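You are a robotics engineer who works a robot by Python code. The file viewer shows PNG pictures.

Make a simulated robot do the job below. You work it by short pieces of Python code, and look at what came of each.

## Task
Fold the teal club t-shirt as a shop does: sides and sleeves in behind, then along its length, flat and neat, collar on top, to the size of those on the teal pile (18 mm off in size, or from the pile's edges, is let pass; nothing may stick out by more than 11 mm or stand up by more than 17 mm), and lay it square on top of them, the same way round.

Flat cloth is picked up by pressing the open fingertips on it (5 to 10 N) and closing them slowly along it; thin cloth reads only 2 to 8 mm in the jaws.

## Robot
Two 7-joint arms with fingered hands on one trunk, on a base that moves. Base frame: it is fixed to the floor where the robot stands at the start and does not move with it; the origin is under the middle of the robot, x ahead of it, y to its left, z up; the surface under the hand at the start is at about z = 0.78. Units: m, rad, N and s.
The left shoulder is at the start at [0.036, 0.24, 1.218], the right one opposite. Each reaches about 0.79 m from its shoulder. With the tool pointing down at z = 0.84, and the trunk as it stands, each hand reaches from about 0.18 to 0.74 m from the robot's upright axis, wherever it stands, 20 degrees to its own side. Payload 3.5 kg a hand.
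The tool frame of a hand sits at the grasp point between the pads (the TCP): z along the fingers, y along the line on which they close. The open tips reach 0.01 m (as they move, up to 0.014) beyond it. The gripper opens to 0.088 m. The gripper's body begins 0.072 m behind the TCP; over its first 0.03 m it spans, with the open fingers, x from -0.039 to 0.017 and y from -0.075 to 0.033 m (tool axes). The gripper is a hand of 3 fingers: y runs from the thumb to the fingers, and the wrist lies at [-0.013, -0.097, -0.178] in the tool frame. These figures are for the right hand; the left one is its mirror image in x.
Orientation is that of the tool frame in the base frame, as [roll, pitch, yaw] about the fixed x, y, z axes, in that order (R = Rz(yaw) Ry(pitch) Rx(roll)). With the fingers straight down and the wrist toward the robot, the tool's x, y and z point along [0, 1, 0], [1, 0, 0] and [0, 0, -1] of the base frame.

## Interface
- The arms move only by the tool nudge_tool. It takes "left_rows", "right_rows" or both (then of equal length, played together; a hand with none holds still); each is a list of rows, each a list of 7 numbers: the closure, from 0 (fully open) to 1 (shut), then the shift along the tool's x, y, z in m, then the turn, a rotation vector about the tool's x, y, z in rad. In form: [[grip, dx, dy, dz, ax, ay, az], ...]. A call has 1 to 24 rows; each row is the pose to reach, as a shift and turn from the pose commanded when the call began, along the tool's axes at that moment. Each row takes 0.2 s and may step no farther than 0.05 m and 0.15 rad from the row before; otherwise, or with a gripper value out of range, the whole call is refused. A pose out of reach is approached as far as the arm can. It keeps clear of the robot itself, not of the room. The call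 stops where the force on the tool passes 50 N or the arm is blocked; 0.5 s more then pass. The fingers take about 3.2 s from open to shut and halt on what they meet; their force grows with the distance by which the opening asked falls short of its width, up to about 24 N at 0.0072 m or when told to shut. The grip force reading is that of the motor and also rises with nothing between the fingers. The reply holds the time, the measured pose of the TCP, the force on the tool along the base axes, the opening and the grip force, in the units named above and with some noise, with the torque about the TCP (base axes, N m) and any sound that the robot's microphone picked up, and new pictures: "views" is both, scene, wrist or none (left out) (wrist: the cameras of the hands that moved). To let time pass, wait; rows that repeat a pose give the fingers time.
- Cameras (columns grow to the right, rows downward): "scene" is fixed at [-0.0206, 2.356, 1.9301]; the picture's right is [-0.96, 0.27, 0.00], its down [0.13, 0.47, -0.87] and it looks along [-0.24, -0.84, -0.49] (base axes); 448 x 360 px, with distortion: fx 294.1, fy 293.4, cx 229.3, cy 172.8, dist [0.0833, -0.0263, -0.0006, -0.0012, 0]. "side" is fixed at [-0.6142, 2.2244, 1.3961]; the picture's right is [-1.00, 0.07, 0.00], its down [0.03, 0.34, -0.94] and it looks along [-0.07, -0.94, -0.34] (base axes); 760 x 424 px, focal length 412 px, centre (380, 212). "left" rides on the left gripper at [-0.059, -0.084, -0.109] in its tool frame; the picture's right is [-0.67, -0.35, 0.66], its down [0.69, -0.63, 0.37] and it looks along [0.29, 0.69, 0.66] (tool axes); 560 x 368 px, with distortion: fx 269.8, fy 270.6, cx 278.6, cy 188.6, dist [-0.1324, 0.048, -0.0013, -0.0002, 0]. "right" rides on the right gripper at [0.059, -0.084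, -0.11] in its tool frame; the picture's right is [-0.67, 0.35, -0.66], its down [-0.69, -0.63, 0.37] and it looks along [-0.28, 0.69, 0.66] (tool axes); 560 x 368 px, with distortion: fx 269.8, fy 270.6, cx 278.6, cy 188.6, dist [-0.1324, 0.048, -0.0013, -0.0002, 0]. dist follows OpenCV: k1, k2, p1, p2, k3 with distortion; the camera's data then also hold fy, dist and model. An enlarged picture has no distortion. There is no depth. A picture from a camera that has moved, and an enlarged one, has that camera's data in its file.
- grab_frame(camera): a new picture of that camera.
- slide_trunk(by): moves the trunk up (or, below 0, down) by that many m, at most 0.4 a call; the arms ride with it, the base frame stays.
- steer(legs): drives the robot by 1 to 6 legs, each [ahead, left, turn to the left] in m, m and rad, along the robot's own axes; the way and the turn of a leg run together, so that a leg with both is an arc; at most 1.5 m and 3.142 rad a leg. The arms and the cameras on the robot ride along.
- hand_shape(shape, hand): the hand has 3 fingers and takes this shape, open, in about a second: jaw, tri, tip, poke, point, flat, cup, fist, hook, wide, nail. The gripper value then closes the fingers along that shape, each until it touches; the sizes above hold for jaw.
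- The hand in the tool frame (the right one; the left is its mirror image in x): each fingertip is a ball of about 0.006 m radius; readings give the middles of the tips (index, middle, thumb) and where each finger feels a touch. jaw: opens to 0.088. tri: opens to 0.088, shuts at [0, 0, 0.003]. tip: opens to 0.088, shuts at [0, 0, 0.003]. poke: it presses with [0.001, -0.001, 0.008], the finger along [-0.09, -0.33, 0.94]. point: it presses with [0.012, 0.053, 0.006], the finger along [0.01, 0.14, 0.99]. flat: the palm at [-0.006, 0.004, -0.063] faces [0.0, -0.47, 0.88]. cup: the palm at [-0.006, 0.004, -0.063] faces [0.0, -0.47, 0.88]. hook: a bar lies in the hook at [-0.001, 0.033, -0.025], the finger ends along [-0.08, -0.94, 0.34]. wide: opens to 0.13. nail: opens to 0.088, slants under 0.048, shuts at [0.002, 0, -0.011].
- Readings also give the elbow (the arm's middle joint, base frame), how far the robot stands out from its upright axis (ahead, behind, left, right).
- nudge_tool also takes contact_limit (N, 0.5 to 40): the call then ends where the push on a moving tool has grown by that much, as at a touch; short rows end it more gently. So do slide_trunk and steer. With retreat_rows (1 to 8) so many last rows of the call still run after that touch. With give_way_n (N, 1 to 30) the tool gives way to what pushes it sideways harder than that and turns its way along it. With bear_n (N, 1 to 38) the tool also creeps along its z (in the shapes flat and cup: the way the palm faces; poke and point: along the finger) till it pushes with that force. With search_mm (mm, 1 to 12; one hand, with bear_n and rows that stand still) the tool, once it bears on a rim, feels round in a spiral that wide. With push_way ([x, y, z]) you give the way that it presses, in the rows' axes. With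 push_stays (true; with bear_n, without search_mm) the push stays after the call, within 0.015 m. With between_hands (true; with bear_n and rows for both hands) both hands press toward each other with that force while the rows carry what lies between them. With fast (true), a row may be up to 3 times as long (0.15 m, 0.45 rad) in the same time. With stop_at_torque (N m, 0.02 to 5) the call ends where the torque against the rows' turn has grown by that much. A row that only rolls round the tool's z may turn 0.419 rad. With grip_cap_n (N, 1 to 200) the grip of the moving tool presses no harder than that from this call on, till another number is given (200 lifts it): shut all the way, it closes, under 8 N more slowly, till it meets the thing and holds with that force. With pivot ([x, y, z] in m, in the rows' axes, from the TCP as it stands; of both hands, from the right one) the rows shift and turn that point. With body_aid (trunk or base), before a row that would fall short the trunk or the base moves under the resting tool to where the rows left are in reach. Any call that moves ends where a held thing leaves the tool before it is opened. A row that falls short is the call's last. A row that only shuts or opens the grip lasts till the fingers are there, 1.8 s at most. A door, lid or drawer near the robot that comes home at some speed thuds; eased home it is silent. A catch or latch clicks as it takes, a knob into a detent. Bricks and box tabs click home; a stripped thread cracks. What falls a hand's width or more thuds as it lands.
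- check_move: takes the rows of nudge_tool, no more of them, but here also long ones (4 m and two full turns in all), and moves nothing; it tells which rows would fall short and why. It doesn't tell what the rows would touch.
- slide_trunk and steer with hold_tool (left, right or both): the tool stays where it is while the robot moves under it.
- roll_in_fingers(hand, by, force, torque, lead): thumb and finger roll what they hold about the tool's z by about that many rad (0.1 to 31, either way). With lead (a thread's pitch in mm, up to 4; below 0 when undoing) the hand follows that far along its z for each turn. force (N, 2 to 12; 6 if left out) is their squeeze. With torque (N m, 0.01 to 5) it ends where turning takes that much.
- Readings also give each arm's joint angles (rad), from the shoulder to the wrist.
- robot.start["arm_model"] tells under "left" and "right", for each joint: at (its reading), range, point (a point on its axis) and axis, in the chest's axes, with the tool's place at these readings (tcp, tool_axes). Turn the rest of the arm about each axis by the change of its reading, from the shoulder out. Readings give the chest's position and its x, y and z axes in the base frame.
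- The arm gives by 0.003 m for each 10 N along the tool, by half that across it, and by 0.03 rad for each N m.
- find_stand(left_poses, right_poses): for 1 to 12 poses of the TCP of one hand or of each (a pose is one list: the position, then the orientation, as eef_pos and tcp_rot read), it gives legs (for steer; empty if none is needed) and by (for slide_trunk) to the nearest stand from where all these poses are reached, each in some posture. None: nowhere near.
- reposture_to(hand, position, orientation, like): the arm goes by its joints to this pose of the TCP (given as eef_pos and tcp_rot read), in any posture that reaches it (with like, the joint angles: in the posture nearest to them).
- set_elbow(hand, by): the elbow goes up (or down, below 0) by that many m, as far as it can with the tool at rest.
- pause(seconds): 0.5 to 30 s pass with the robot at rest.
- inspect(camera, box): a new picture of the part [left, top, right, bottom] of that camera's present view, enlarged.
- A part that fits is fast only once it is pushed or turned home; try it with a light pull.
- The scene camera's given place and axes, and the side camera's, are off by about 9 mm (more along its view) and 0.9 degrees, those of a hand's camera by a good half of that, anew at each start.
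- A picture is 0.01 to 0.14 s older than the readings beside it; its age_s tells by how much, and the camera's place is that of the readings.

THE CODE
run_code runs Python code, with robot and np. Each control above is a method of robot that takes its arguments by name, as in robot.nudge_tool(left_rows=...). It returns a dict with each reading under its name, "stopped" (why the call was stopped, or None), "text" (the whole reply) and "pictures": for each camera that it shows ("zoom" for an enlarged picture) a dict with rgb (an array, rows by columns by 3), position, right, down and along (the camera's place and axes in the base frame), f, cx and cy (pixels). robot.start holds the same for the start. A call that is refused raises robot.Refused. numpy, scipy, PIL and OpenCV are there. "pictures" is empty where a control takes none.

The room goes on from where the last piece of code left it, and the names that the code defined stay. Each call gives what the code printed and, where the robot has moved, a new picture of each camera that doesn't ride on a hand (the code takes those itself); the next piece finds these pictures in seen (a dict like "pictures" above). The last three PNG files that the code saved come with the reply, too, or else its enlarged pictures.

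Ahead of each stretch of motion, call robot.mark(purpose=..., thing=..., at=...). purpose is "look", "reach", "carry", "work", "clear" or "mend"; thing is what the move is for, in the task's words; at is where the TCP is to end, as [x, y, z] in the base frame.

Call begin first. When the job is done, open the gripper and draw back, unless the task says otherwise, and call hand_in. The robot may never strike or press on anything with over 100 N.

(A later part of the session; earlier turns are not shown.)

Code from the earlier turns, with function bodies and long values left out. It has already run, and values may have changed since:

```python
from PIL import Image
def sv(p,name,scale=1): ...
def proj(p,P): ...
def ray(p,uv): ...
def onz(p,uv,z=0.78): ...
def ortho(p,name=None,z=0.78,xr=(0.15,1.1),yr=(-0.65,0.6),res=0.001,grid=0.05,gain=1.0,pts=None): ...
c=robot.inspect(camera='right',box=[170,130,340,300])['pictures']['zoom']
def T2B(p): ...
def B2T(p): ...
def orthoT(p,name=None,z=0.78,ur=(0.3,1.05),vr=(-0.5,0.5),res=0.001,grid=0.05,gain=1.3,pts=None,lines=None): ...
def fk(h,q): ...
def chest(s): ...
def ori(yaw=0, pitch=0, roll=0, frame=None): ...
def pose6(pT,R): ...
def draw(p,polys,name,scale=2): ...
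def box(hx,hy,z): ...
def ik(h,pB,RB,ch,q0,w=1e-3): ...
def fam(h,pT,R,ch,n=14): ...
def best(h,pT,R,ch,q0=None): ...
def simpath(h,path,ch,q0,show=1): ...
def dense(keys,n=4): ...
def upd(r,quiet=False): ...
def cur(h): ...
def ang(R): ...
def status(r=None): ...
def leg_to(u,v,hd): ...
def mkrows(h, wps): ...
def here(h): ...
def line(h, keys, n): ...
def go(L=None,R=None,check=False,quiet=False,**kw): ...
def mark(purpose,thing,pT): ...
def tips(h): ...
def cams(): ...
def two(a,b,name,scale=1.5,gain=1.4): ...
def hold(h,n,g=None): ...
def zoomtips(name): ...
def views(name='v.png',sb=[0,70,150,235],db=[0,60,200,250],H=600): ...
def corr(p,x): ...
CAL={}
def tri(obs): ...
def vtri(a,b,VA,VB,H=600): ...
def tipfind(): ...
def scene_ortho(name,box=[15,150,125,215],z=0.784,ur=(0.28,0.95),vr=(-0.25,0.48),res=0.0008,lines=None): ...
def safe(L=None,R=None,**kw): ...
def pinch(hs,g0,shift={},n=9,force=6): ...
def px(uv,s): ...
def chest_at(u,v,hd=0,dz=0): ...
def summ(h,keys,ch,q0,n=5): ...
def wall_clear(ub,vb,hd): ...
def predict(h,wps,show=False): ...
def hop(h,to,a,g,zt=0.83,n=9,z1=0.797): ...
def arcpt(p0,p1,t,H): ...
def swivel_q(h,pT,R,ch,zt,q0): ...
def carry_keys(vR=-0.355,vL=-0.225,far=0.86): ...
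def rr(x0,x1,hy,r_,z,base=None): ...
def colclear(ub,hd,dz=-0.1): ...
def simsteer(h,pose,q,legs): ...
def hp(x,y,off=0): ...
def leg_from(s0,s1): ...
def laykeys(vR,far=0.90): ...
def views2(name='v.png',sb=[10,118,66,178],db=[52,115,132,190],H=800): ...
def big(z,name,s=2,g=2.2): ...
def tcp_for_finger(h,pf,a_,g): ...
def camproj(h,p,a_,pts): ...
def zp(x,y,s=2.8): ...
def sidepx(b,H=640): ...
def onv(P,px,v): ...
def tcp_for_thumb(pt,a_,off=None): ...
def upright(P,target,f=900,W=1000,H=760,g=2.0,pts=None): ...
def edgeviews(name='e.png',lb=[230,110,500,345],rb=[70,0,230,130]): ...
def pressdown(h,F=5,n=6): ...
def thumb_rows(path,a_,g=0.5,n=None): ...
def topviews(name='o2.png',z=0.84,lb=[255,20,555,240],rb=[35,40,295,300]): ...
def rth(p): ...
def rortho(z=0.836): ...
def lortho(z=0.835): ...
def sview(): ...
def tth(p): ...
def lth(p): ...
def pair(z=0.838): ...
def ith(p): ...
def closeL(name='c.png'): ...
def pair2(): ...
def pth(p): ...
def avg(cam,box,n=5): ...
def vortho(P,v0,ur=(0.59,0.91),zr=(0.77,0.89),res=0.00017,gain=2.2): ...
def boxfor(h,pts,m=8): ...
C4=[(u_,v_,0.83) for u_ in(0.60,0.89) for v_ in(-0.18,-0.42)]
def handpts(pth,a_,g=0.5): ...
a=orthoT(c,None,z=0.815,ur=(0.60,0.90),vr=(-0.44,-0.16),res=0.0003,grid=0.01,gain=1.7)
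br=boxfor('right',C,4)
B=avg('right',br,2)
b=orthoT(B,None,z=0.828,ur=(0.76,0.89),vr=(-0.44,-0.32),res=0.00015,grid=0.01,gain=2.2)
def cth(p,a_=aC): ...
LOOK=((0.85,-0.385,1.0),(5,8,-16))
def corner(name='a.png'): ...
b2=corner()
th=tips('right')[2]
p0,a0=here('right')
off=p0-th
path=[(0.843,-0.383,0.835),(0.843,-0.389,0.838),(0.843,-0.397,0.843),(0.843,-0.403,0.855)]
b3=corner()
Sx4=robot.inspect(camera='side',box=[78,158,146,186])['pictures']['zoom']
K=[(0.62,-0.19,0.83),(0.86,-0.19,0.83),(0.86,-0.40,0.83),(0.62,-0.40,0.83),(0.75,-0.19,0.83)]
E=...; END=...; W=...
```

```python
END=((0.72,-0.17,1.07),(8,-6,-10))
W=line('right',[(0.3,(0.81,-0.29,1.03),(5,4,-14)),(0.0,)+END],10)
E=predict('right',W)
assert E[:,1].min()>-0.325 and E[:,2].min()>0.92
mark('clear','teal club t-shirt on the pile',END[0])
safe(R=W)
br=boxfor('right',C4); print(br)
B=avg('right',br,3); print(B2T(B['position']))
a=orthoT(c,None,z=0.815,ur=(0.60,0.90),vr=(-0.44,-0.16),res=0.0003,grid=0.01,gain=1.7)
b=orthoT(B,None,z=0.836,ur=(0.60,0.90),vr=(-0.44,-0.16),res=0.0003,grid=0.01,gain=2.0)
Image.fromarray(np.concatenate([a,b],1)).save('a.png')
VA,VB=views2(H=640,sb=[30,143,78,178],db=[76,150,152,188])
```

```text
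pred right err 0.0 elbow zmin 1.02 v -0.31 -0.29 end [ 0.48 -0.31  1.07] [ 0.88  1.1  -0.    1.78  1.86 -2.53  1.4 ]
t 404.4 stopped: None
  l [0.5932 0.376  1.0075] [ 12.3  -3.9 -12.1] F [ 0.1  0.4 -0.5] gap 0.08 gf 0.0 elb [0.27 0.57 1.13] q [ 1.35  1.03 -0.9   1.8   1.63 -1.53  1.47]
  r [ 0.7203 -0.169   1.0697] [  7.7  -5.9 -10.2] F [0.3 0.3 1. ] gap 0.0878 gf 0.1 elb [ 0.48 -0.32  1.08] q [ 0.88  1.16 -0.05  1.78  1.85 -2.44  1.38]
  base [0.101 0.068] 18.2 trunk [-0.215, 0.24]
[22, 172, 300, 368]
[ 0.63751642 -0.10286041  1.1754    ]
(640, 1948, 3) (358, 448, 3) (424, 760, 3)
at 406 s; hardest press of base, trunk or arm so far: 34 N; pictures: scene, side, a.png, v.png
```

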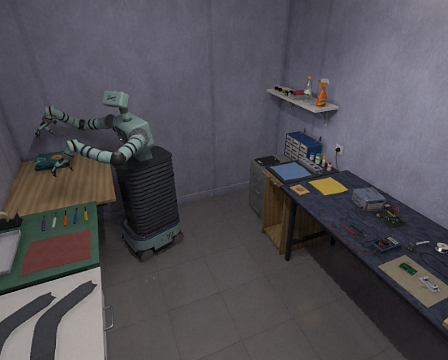

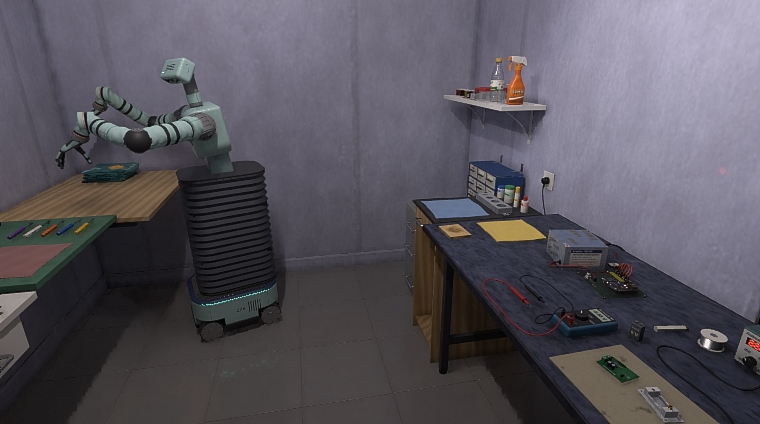

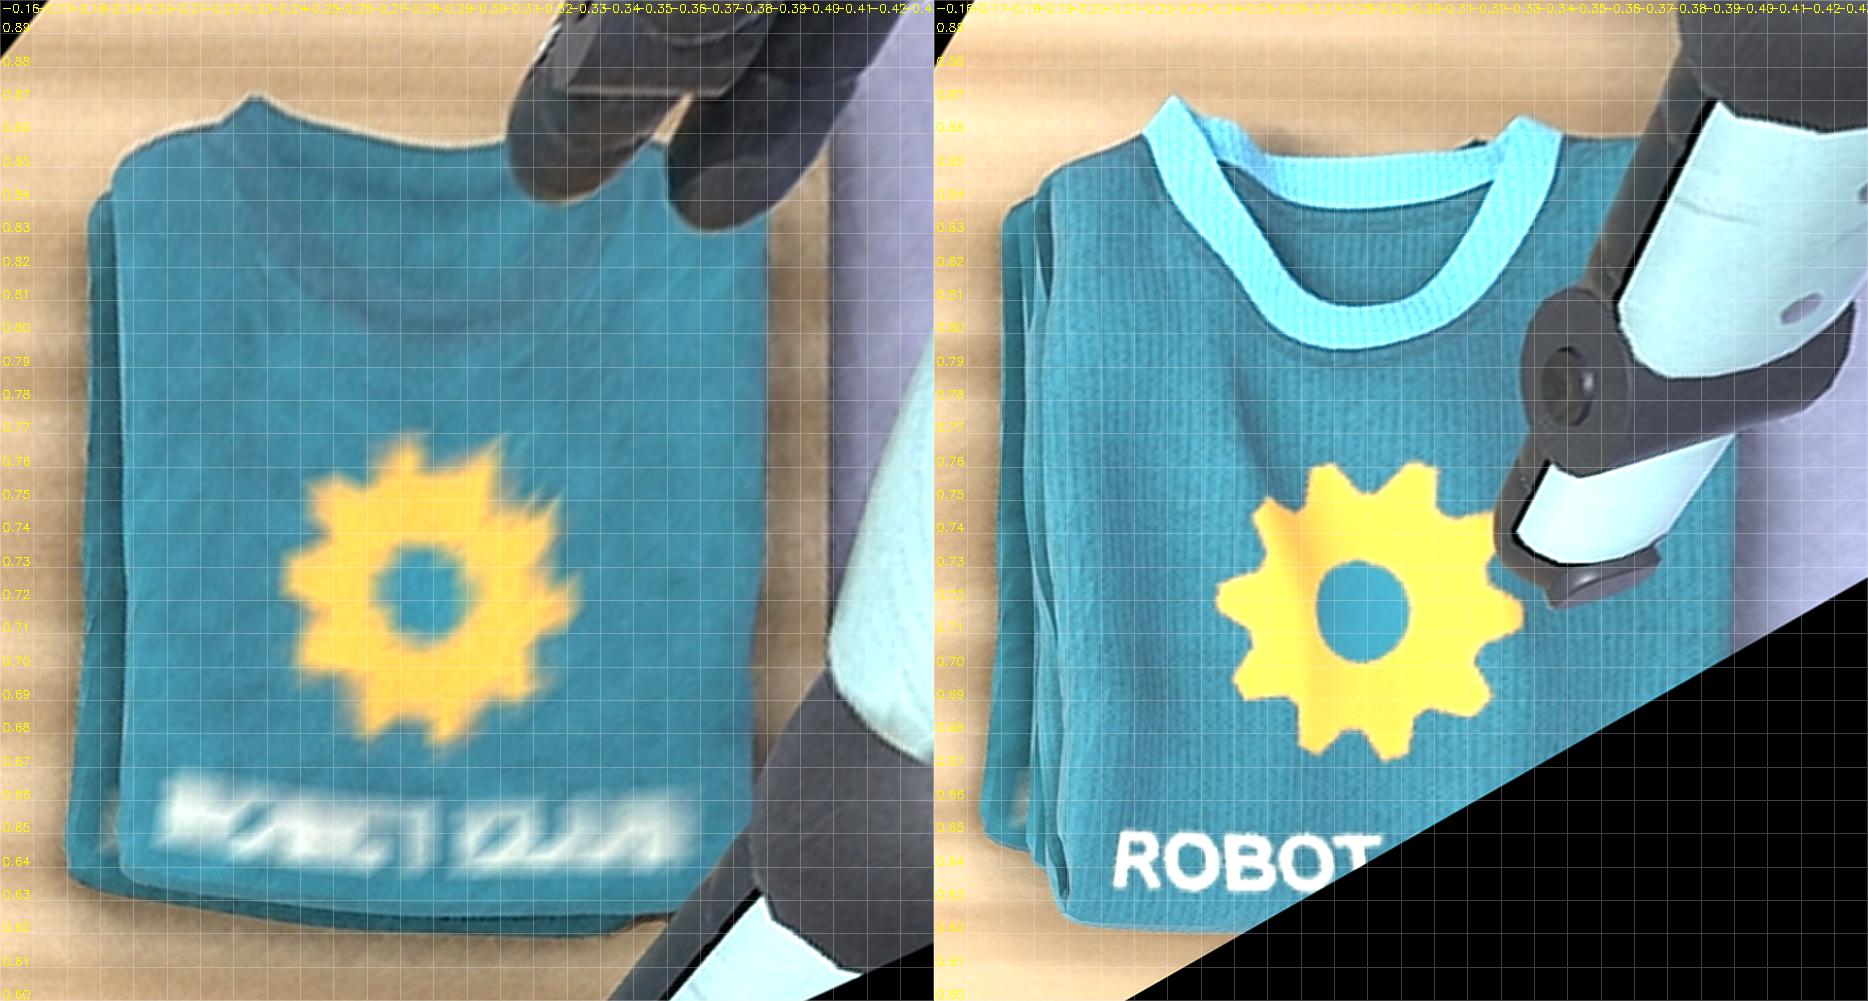

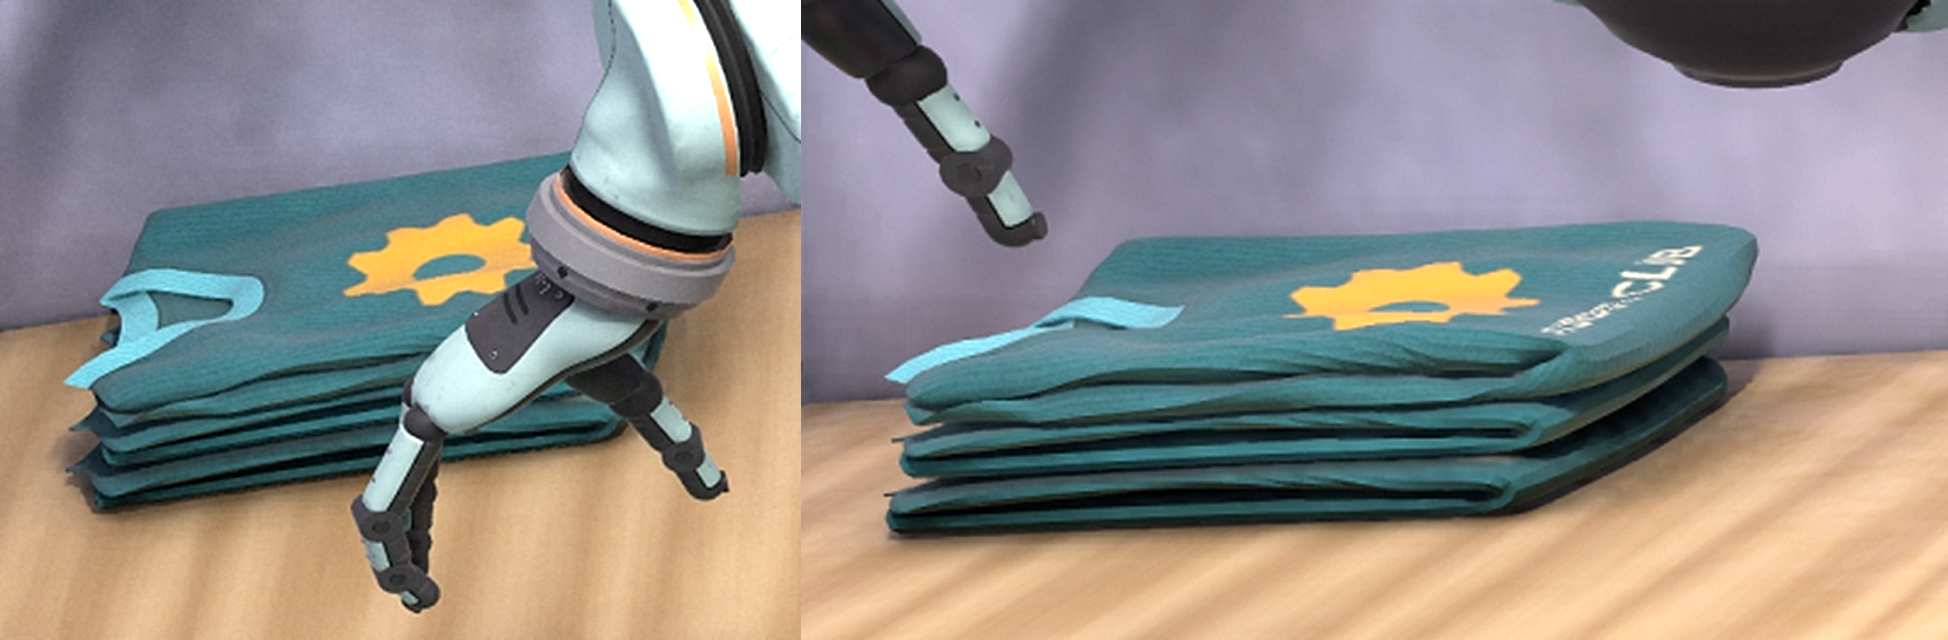

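Request:
hand_in()

```text
Handed in.
```

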